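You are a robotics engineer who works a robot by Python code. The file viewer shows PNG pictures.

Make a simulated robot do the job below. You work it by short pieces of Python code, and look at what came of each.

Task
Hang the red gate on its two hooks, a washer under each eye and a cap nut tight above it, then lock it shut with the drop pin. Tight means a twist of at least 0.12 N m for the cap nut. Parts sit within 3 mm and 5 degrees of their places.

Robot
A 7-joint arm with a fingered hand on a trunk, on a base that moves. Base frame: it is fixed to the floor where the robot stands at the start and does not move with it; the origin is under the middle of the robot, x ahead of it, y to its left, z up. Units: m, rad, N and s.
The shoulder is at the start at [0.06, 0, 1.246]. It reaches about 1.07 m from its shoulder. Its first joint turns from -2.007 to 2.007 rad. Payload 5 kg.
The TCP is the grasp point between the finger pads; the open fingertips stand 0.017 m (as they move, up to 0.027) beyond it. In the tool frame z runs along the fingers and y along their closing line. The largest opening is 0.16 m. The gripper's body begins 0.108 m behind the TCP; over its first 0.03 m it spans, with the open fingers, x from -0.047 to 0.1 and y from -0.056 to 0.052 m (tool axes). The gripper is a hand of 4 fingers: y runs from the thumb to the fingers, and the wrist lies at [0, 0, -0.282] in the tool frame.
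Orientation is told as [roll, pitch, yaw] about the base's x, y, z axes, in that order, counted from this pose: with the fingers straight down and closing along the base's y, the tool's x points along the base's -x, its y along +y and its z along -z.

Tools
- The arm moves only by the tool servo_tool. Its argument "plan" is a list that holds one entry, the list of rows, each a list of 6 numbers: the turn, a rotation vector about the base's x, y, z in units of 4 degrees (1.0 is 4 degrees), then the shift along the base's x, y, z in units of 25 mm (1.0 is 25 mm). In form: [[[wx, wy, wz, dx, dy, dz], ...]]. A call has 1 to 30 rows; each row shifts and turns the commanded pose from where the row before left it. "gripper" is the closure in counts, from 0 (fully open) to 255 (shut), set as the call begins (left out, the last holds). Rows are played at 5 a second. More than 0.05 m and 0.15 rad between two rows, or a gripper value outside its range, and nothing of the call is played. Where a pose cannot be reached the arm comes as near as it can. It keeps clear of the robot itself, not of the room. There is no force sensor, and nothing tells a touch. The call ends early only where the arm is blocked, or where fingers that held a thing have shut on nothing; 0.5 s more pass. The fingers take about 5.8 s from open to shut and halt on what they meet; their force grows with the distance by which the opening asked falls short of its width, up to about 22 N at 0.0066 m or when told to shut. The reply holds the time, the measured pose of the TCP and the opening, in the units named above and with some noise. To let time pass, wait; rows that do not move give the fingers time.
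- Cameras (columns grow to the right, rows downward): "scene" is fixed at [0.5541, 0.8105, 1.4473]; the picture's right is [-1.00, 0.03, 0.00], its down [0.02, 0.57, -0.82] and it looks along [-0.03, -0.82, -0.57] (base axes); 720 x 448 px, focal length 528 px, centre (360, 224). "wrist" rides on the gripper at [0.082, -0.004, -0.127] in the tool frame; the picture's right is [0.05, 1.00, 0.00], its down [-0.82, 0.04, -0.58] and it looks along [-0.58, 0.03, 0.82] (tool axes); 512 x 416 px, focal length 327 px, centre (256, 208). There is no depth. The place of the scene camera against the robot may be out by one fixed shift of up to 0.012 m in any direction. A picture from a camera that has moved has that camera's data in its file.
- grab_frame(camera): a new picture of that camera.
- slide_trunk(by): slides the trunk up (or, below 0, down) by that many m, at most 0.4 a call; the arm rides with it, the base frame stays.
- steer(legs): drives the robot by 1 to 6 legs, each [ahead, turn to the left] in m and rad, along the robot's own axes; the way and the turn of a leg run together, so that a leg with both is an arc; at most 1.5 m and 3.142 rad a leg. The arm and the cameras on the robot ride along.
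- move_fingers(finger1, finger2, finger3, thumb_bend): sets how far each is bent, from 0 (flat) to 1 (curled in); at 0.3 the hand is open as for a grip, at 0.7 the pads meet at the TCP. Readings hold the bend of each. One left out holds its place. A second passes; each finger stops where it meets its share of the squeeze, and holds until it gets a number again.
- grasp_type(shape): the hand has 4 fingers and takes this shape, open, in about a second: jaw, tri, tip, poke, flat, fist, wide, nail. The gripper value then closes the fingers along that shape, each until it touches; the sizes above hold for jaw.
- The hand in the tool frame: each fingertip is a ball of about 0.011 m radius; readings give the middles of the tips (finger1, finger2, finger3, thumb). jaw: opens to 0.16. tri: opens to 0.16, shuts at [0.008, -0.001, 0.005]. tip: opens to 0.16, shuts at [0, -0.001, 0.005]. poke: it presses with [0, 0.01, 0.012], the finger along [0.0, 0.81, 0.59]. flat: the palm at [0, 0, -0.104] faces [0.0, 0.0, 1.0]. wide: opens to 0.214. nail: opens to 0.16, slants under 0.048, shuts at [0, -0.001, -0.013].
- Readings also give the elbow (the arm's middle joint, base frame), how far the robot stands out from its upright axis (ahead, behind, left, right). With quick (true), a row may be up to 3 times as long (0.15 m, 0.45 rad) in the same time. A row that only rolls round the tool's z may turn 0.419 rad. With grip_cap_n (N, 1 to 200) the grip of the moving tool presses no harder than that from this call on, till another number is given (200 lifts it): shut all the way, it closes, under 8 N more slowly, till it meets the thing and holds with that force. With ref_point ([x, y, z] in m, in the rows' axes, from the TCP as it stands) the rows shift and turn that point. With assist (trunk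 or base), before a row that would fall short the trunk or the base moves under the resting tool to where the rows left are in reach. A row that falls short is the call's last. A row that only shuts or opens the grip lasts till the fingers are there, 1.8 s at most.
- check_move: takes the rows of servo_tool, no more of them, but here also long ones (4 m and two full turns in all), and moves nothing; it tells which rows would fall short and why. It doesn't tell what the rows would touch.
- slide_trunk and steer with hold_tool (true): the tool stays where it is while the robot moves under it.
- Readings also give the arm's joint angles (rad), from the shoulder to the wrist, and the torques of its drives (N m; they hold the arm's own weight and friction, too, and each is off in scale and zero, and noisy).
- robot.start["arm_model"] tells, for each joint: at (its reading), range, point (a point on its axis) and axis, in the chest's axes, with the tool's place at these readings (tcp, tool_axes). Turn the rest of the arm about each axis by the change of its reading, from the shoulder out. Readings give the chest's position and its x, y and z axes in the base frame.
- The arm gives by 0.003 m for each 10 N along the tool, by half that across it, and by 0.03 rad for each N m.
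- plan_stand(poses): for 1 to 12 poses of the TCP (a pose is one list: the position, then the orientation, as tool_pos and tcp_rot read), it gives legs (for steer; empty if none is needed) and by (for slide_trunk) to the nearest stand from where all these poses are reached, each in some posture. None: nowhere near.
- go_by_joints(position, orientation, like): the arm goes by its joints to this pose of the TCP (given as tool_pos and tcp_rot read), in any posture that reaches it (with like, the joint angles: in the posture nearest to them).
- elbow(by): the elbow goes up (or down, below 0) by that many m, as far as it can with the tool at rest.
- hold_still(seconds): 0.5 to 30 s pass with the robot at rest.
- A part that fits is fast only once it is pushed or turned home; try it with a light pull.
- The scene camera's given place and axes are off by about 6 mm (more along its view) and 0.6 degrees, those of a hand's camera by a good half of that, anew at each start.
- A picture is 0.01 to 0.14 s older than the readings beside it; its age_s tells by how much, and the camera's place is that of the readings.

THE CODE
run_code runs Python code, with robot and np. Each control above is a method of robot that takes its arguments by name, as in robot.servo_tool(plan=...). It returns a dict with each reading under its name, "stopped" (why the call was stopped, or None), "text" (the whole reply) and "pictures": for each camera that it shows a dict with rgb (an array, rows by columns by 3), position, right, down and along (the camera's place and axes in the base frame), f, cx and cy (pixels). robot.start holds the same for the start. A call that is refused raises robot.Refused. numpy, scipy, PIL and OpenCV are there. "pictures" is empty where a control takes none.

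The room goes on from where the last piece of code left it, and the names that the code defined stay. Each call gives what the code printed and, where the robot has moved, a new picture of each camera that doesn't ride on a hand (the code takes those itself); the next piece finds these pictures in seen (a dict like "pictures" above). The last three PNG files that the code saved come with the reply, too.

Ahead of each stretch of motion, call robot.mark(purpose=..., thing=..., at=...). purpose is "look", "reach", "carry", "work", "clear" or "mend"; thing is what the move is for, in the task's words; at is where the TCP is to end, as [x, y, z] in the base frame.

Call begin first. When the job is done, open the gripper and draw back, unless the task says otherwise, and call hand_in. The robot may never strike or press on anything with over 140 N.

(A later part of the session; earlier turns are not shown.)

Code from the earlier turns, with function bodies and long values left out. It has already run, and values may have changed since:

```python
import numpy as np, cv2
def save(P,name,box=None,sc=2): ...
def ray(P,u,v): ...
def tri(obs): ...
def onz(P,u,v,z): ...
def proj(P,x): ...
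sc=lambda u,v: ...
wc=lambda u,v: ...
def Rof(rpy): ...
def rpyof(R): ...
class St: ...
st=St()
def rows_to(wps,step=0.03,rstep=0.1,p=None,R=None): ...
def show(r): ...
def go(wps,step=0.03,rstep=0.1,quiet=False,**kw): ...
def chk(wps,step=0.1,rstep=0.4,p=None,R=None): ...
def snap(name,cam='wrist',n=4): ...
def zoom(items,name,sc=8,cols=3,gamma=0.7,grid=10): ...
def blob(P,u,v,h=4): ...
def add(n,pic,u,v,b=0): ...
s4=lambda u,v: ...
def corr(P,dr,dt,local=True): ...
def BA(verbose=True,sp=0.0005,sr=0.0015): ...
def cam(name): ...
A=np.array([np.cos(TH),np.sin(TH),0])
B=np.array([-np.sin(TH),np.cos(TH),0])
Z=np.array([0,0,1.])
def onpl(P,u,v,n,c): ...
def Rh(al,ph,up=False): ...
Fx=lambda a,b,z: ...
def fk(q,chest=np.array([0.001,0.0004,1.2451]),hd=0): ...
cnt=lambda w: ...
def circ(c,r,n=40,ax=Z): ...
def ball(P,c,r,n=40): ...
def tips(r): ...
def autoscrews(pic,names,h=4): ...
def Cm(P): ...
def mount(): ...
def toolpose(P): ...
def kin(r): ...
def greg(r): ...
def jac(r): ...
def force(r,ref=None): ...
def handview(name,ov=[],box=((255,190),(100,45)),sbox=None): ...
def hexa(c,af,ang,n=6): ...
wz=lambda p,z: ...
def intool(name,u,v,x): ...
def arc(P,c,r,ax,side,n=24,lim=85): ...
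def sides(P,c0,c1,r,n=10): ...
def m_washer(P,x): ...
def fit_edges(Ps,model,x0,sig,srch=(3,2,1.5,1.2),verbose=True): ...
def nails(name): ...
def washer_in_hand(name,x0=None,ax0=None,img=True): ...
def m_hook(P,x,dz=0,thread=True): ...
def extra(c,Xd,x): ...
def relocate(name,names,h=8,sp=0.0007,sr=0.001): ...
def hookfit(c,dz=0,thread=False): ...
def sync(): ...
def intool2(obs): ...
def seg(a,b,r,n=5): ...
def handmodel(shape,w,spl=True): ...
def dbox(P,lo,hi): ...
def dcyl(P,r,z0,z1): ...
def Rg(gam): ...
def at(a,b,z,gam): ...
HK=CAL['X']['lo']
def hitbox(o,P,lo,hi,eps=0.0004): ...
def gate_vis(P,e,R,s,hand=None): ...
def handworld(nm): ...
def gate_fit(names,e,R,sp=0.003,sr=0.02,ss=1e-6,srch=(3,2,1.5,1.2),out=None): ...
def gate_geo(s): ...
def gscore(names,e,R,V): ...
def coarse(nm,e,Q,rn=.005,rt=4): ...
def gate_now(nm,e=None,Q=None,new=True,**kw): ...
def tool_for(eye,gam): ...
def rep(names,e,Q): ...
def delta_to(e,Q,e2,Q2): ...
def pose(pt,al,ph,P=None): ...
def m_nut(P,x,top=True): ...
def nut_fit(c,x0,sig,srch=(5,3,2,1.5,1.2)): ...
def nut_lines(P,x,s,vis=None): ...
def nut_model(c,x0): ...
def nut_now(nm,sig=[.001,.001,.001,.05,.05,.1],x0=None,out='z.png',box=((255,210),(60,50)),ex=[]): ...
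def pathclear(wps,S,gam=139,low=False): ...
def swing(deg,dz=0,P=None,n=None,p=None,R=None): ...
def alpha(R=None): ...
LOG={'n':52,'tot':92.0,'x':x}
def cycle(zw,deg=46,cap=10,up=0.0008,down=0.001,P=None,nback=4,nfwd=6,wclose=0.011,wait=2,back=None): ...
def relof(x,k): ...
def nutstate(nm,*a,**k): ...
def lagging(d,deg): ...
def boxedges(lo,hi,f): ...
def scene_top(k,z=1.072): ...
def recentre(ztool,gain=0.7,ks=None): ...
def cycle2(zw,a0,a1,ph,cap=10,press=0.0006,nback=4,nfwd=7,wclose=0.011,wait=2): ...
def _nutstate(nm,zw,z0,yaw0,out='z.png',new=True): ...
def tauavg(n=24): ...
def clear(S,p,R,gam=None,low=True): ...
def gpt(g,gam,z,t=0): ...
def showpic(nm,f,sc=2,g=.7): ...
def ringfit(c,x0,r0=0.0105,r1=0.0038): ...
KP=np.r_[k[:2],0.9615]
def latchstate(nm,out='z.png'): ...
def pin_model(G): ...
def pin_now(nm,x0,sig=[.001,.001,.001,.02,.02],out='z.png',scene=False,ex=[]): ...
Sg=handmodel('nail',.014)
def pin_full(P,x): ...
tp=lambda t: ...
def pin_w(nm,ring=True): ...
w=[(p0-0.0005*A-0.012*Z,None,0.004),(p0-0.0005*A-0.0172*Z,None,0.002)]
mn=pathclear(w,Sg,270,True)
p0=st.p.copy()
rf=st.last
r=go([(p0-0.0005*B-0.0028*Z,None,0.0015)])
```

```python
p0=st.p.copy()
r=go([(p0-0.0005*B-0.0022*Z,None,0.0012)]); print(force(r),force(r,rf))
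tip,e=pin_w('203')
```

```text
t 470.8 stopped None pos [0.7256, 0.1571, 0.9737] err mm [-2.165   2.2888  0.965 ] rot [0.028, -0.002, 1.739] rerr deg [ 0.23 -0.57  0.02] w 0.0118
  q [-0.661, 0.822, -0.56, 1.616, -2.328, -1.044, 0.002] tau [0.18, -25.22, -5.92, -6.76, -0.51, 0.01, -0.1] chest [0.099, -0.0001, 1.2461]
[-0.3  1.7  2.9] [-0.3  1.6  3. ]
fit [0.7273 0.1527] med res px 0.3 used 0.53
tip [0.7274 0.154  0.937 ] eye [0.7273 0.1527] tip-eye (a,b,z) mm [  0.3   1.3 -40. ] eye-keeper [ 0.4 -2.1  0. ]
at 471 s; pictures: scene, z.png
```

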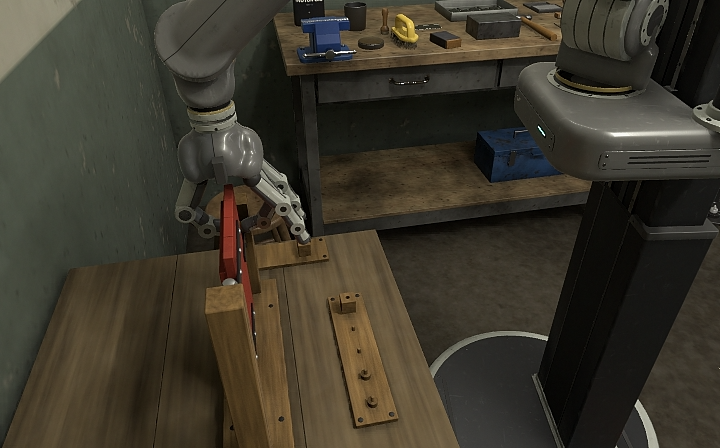

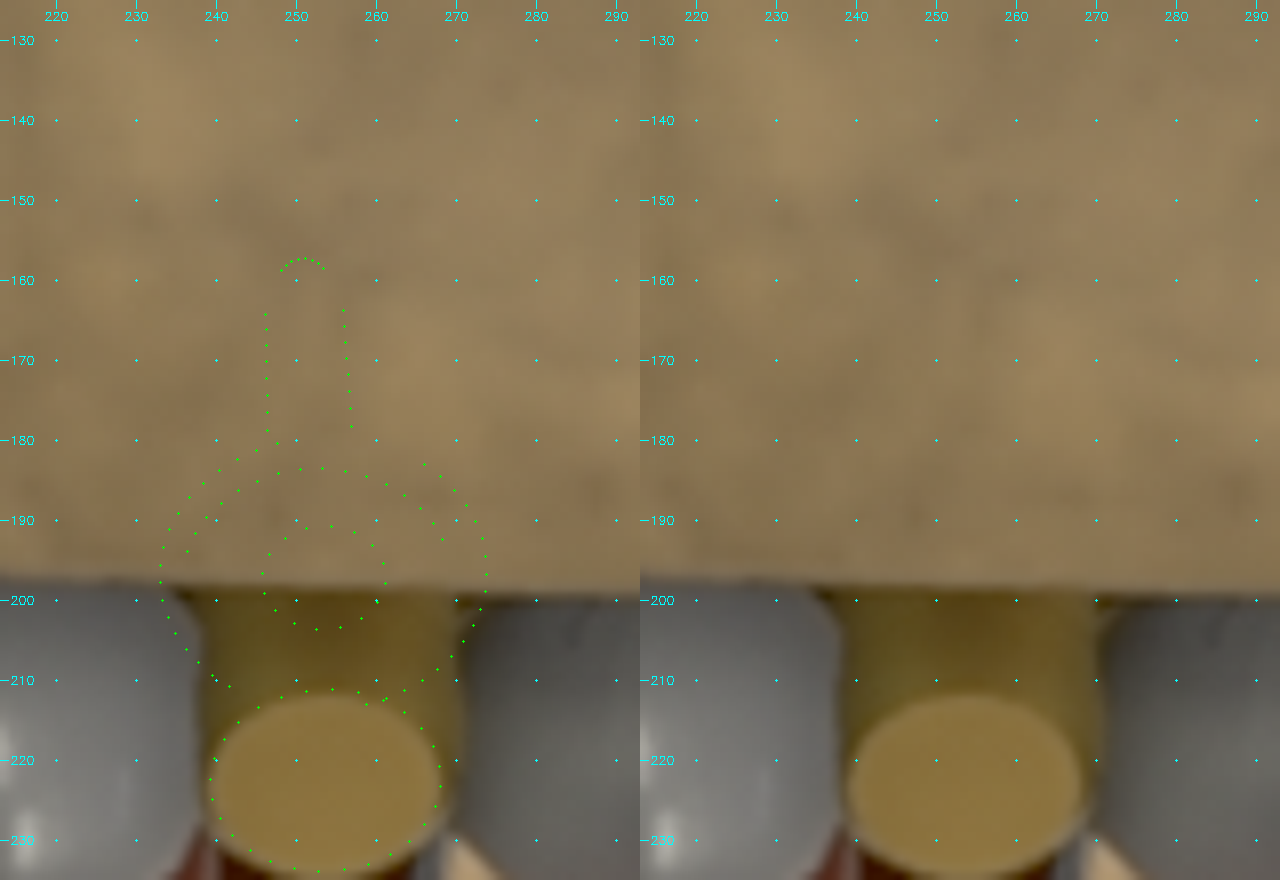

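```python
p0=st.p.copy()
w=[(p0+0.001*Z,),(p0+0.001*Z,),(p0+0.001*Z,),(p0+0.028*Z-0.003*B,None,0.014),pose(Fx(0.735,0.022,1.05),270,0),pose(Fx(0.68,0.02,1.075),270,0),pose(Fx(0.60,0.035,1.085),270,0)]
mn=pathclear(w,handmodel('nail',.04),270,True); assert min(mn.values())>3
robot.mark(purpose='clear',thing='drop pin',at=[float(v) for v in w[-1][0]])
r=go(w,gripper=cnt(0.05),grip_cap_n=200); print(force(r))
snap('W204','wrist',8);snap('S204','scene',8);c=cam('W204');cs=cam('S204')
K0=KP-0.0008*A
ov=[circ(wz(K0,.977),.0095,24),circ(wz(K0,.995),.006,20),circ(wz(K0,.9615),.0095,24),wz(K0,.937)]
uv=proj(c,wz(K0,.97))
zoom([(c,uv,(40,40),ov),(c,uv,(40,40))],'z.png',9,2,0.6); showpic('W204','w.png')
```

```text
clear {'post': 196, 'lpost': 15, 'sill': 149, 'uphook': 146, 'gate': 4, 'keeper': 20, 'lnut': 206, 'pin': 112}
t 473.8 stopped None pos [0.5816, 0.1347, 1.0713] err mm [-2.9494  0.2066 -0.6   ] rot [-0.007, 0.002, 1.739] rerr deg [-0.05 -0.41  0.03] w 0.0502
  q [-0.953, 0.344, -0.726, 2.11, -2.581, -0.918, 0.103] tau [-0.06, -15.63, -3.05, -8.75, -0.09, -0.16, -0.14] chest [0.0997, -0.0002, 1.2457]
[ 0.2  0.5 -0.2]
at 474 s; pictures: scene, z.png, w.png
```

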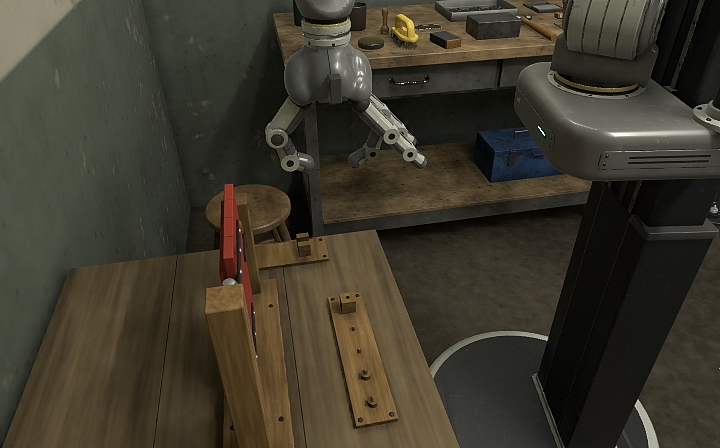

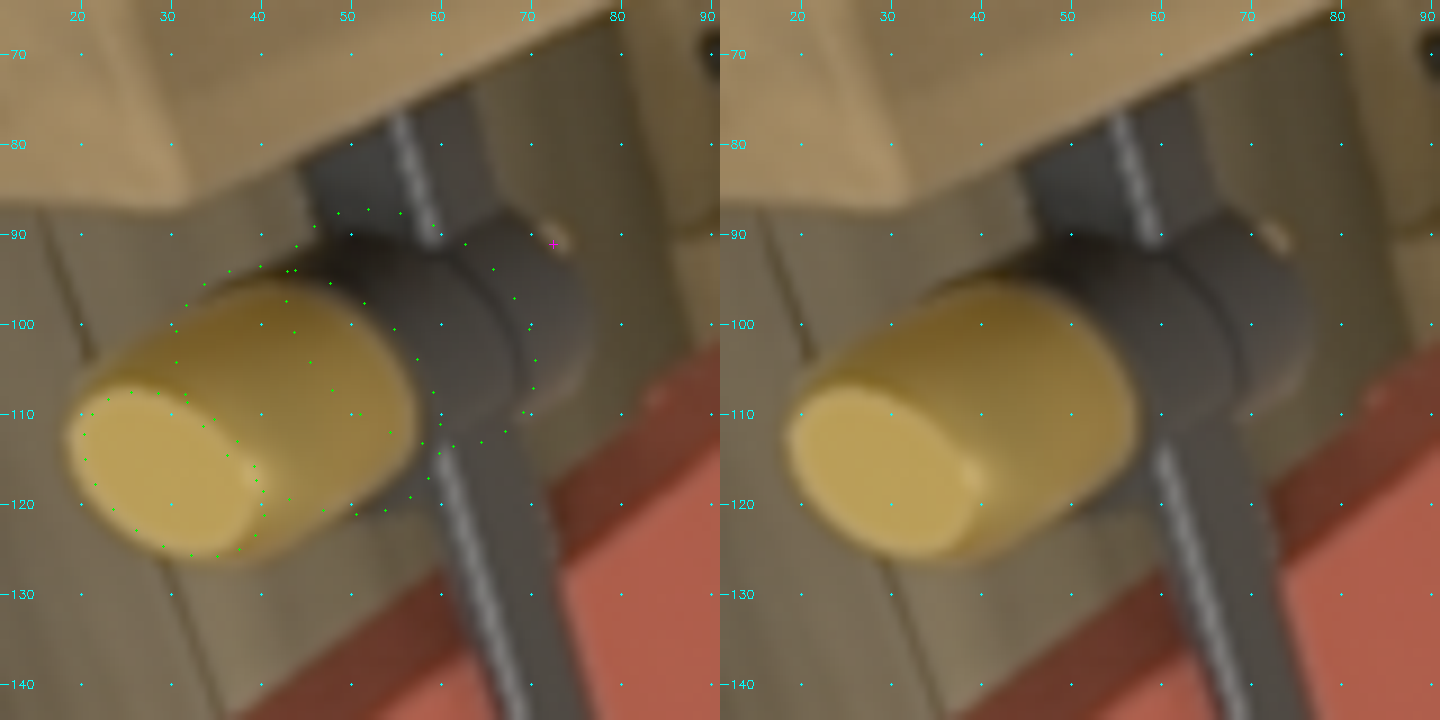

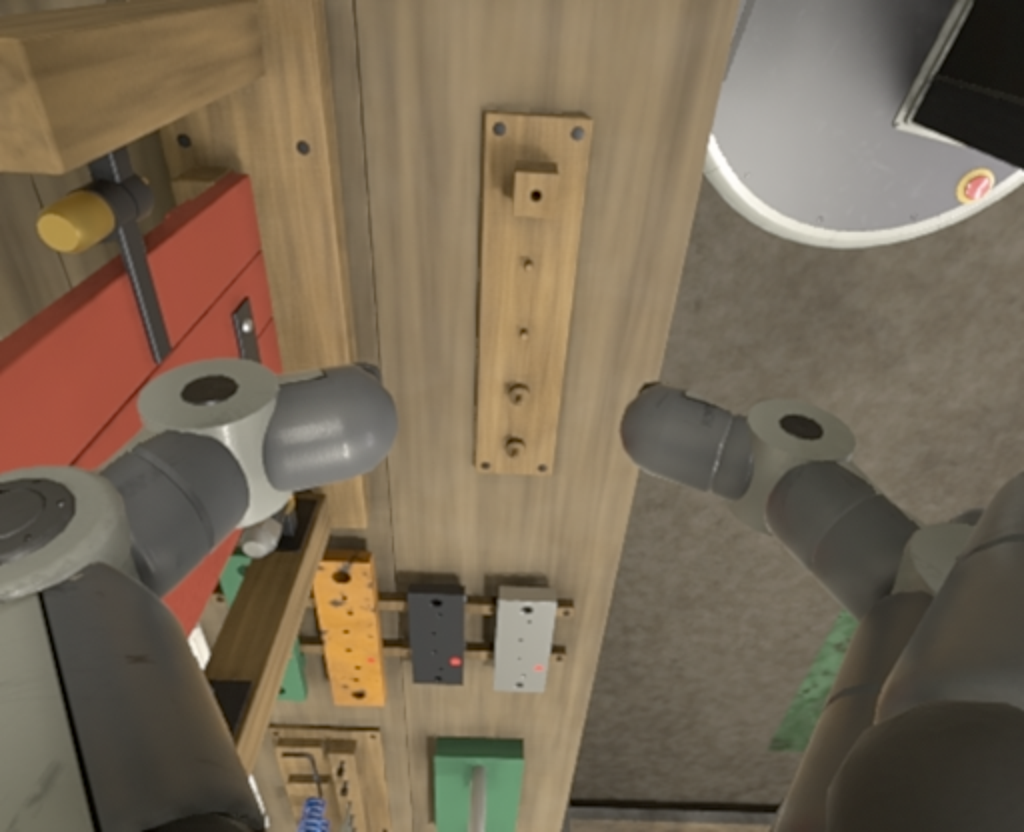

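```python
ks=sorted([int(k_) for k_ in LOG if k_.isdigit()]); ku=[k_ for k_ in ks if k_<130][-3:]
for k_ in ku: print(k_,LOG[str(k_)][0][:3],np.degrees(LOG[str(k_)][0][5])%60)
xu=LOG[str(ku[-1])][0].copy(); xl=LOG['186'][0].copy(); xu[3:5]=0; xl[3:5]=0
its=[];raw=[]
for nm,x0 in(('W187',xu),('W190',xu),('W192',xu),('W196',xl),('W204',xl)):
    c=cam(nm); x0=x0.copy(); x0[:2]=HK[:2]
    try:
        xx,ov=nut_fit(c,x0,[.0015,.0015,.0007,.005,.005,.2],srch=(3,2,1.5,1.2)); print(nm,xx[:3],np.degrees(xx[5])%60)
    except Exception as ex_: print(ex_); xx=x0
    x1=xx.copy(); x1[5]=x0[5]
    uv=proj(c,x0[:3]-.01*Z); its.append((c,uv,(20,22),nut_model(c,x1)(c,x1))); raw.append((c,uv,(20,22)))
zoom(its+raw,'z.png',8,5,0.6)
```

```text
113 [0.6903 0.3754 1.0712] 10.749353780545789
114 [0.6897 0.3753 1.0714] 6.309433891740355
115 [0.6905 0.376  1.0712] 5.964185614736607
fit [  0.6881   0.3756   1.0715   0.0009  -0.0027 -19.013 ] med res px 0.33 used 0.82
W187 [0.6881 0.3756 1.0715] 50.6357025855084
fit [  0.6895   0.3742   1.0718   0.0011   0.0005 -18.9233] med res px 0.19 used 0.79
W190 [0.6895 0.3742 1.0718] 55.772892614752664
fit [  0.6895   0.3743   1.0715   0.0013  -0.0024 -18.7798] med res px 0.2 used 0.89
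W192 [0.6895 0.3743 1.0715] 3.9939979422483702
fit [  0.6893   0.3767   0.9209  -0.0001   0.003  -24.7428] med res px 0.34 used 0.82
W196 [0.6893 0.3767 0.9209] 22.339643616679496
fit [  0.6896   0.3755   0.921    0.0015   0.0001 -24.9505] med res px 0.22 used 0.82
W204 [0.6896 0.3755 0.921 ] 10.442929837981865
at 474 s; pictures: z.png
```

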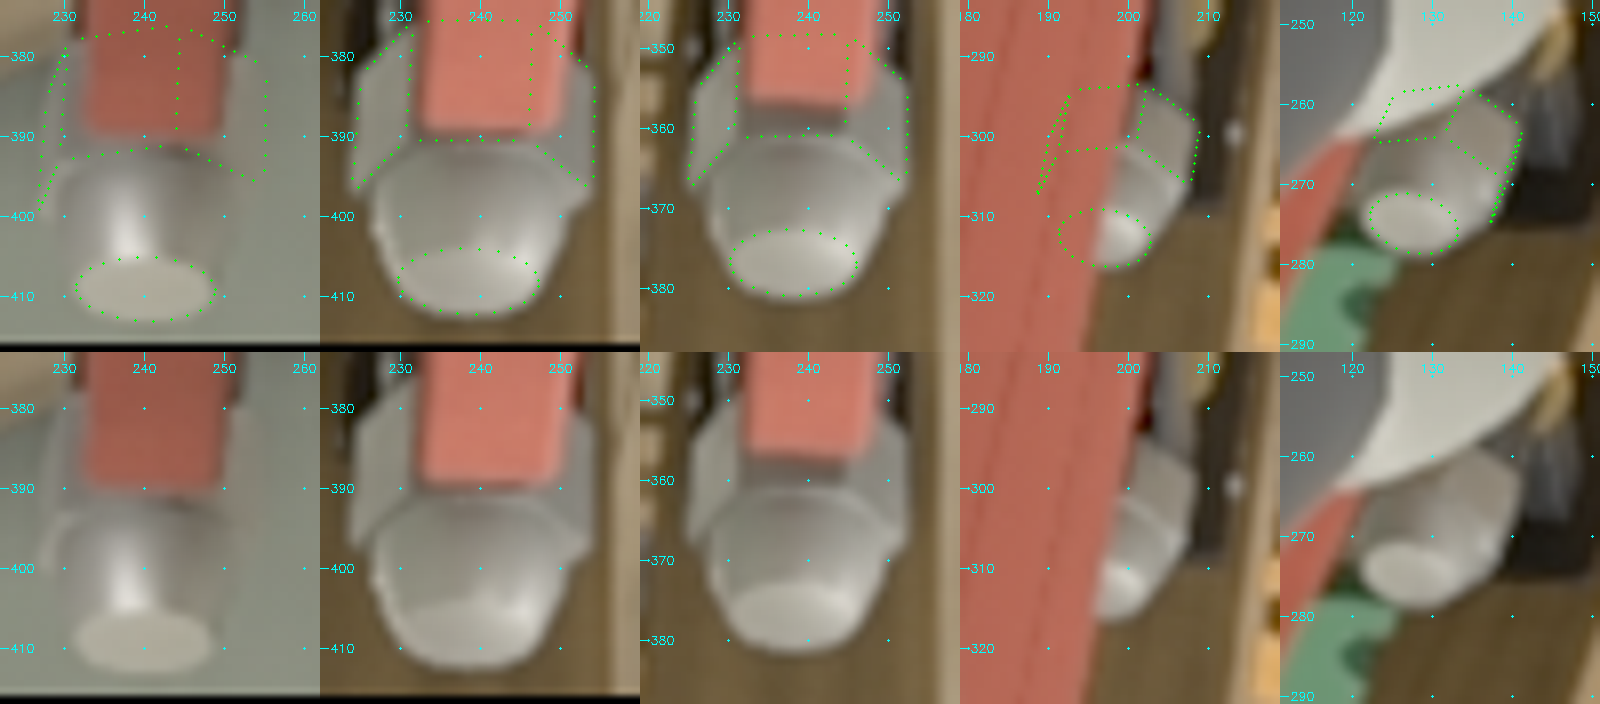

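View /workdir/runs/start0/z.png

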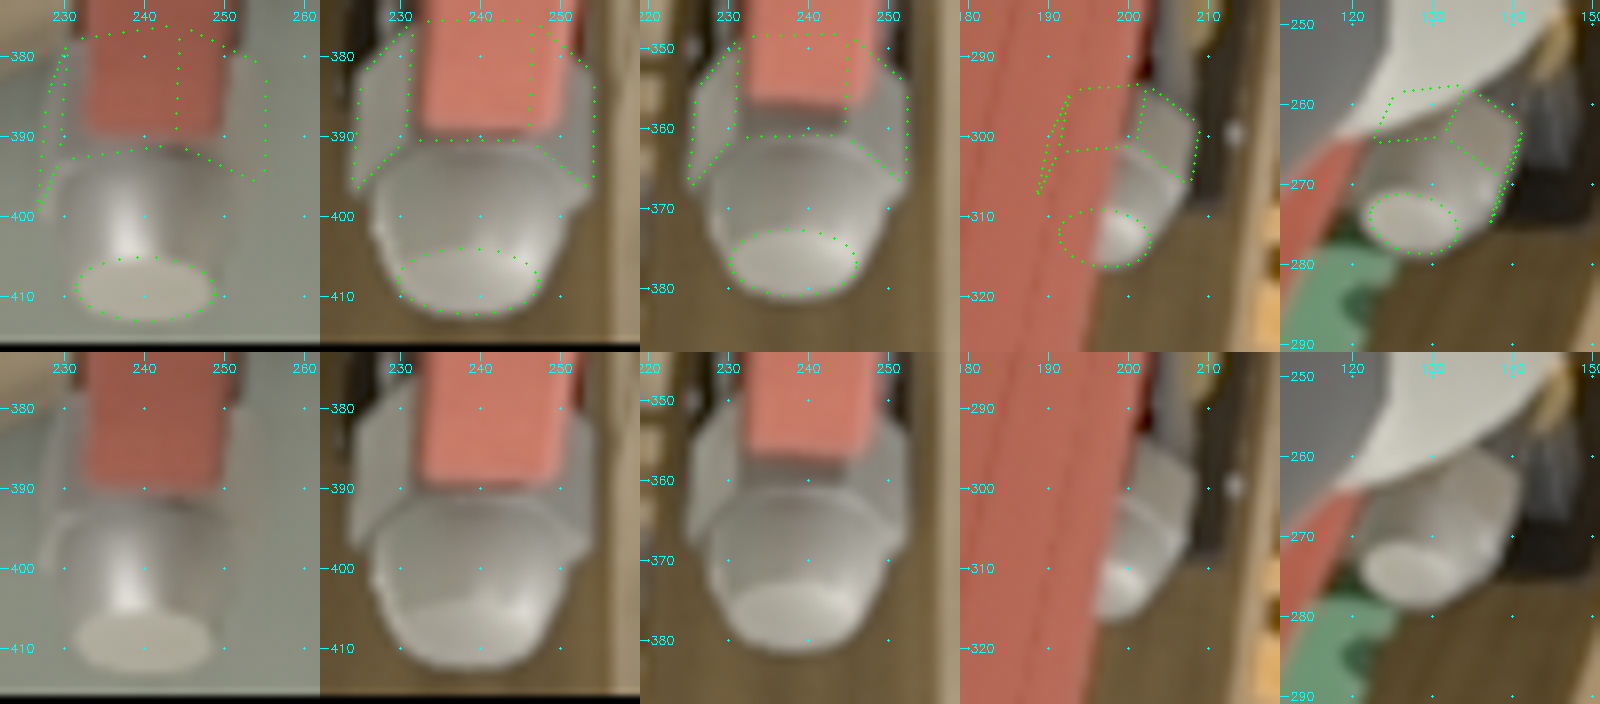

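```python
w=[pose(Fx(0.56,0.035,1.15),270,0)+(0.016,)]
mn=pathclear(w,handmodel('nail',.09),270,True); assert min(mn.values())>10
print(chk(w)['text'][:30])
robot.mark(purpose='clear',thing='red gate',at=[float(v) for v in w[-1][0]])
r=go(w,gripper=cnt(0.09))
snap('W205','wrist',6); showpic('W205','w.png')
```

```text
clear {'post': 249, 'lpost': 96, 'sill': 264, 'uphook': 205, 'gate': 57, 'keeper': 139, 'lnut': 272, 'pin': 222}
every row is in reach
fingertips at the last pose, as now bent (base frame): [[0.425, 0.078, 1.151], [0.508, 0.123, 1.146], [0.417, 0.137, 1.149], [0.58, 0.135, 1.149]]
every row is in reach
fingerti
t 475.2 stopped None pos [0.5441, 0.1287, 1.137] err mm [-1.0109  0.8856  0.1   ] rot [-0.006, 0.002, 1.738] rerr deg [-0.06 -0.36 -0.03] w 0.0891
  q [-1.086, 0.105, -0.798, 2.159, -2.766, -1.059, 0.353] tau [-0.52, -10.69, -0.41, -9.9, -0.05, -0.27, -0.19] chest [0.0994, -0.0002, 1.2457]
at 475 s; pictures: scene, w.png
```

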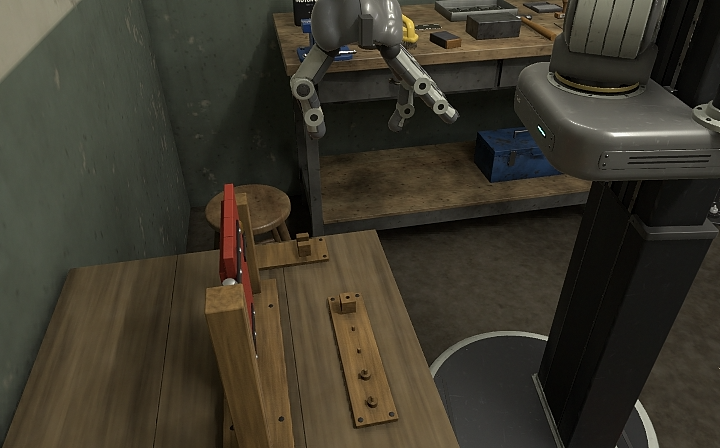

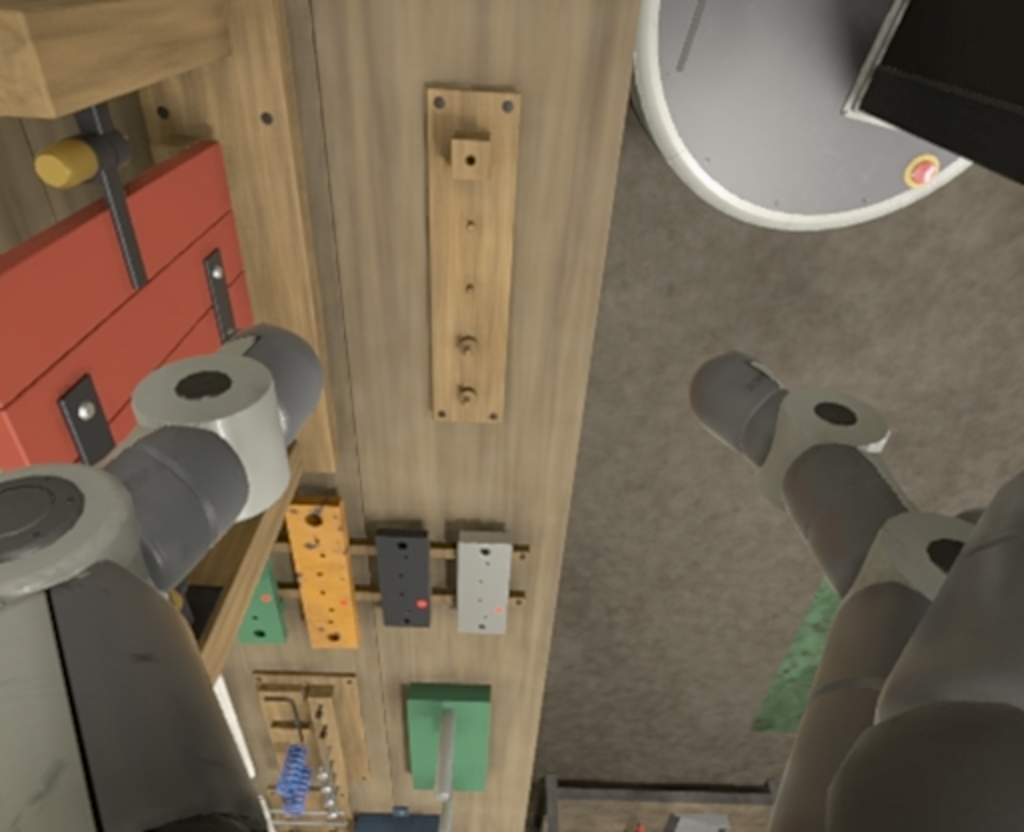

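Request:
hand_in()

```text
Handed in.
```

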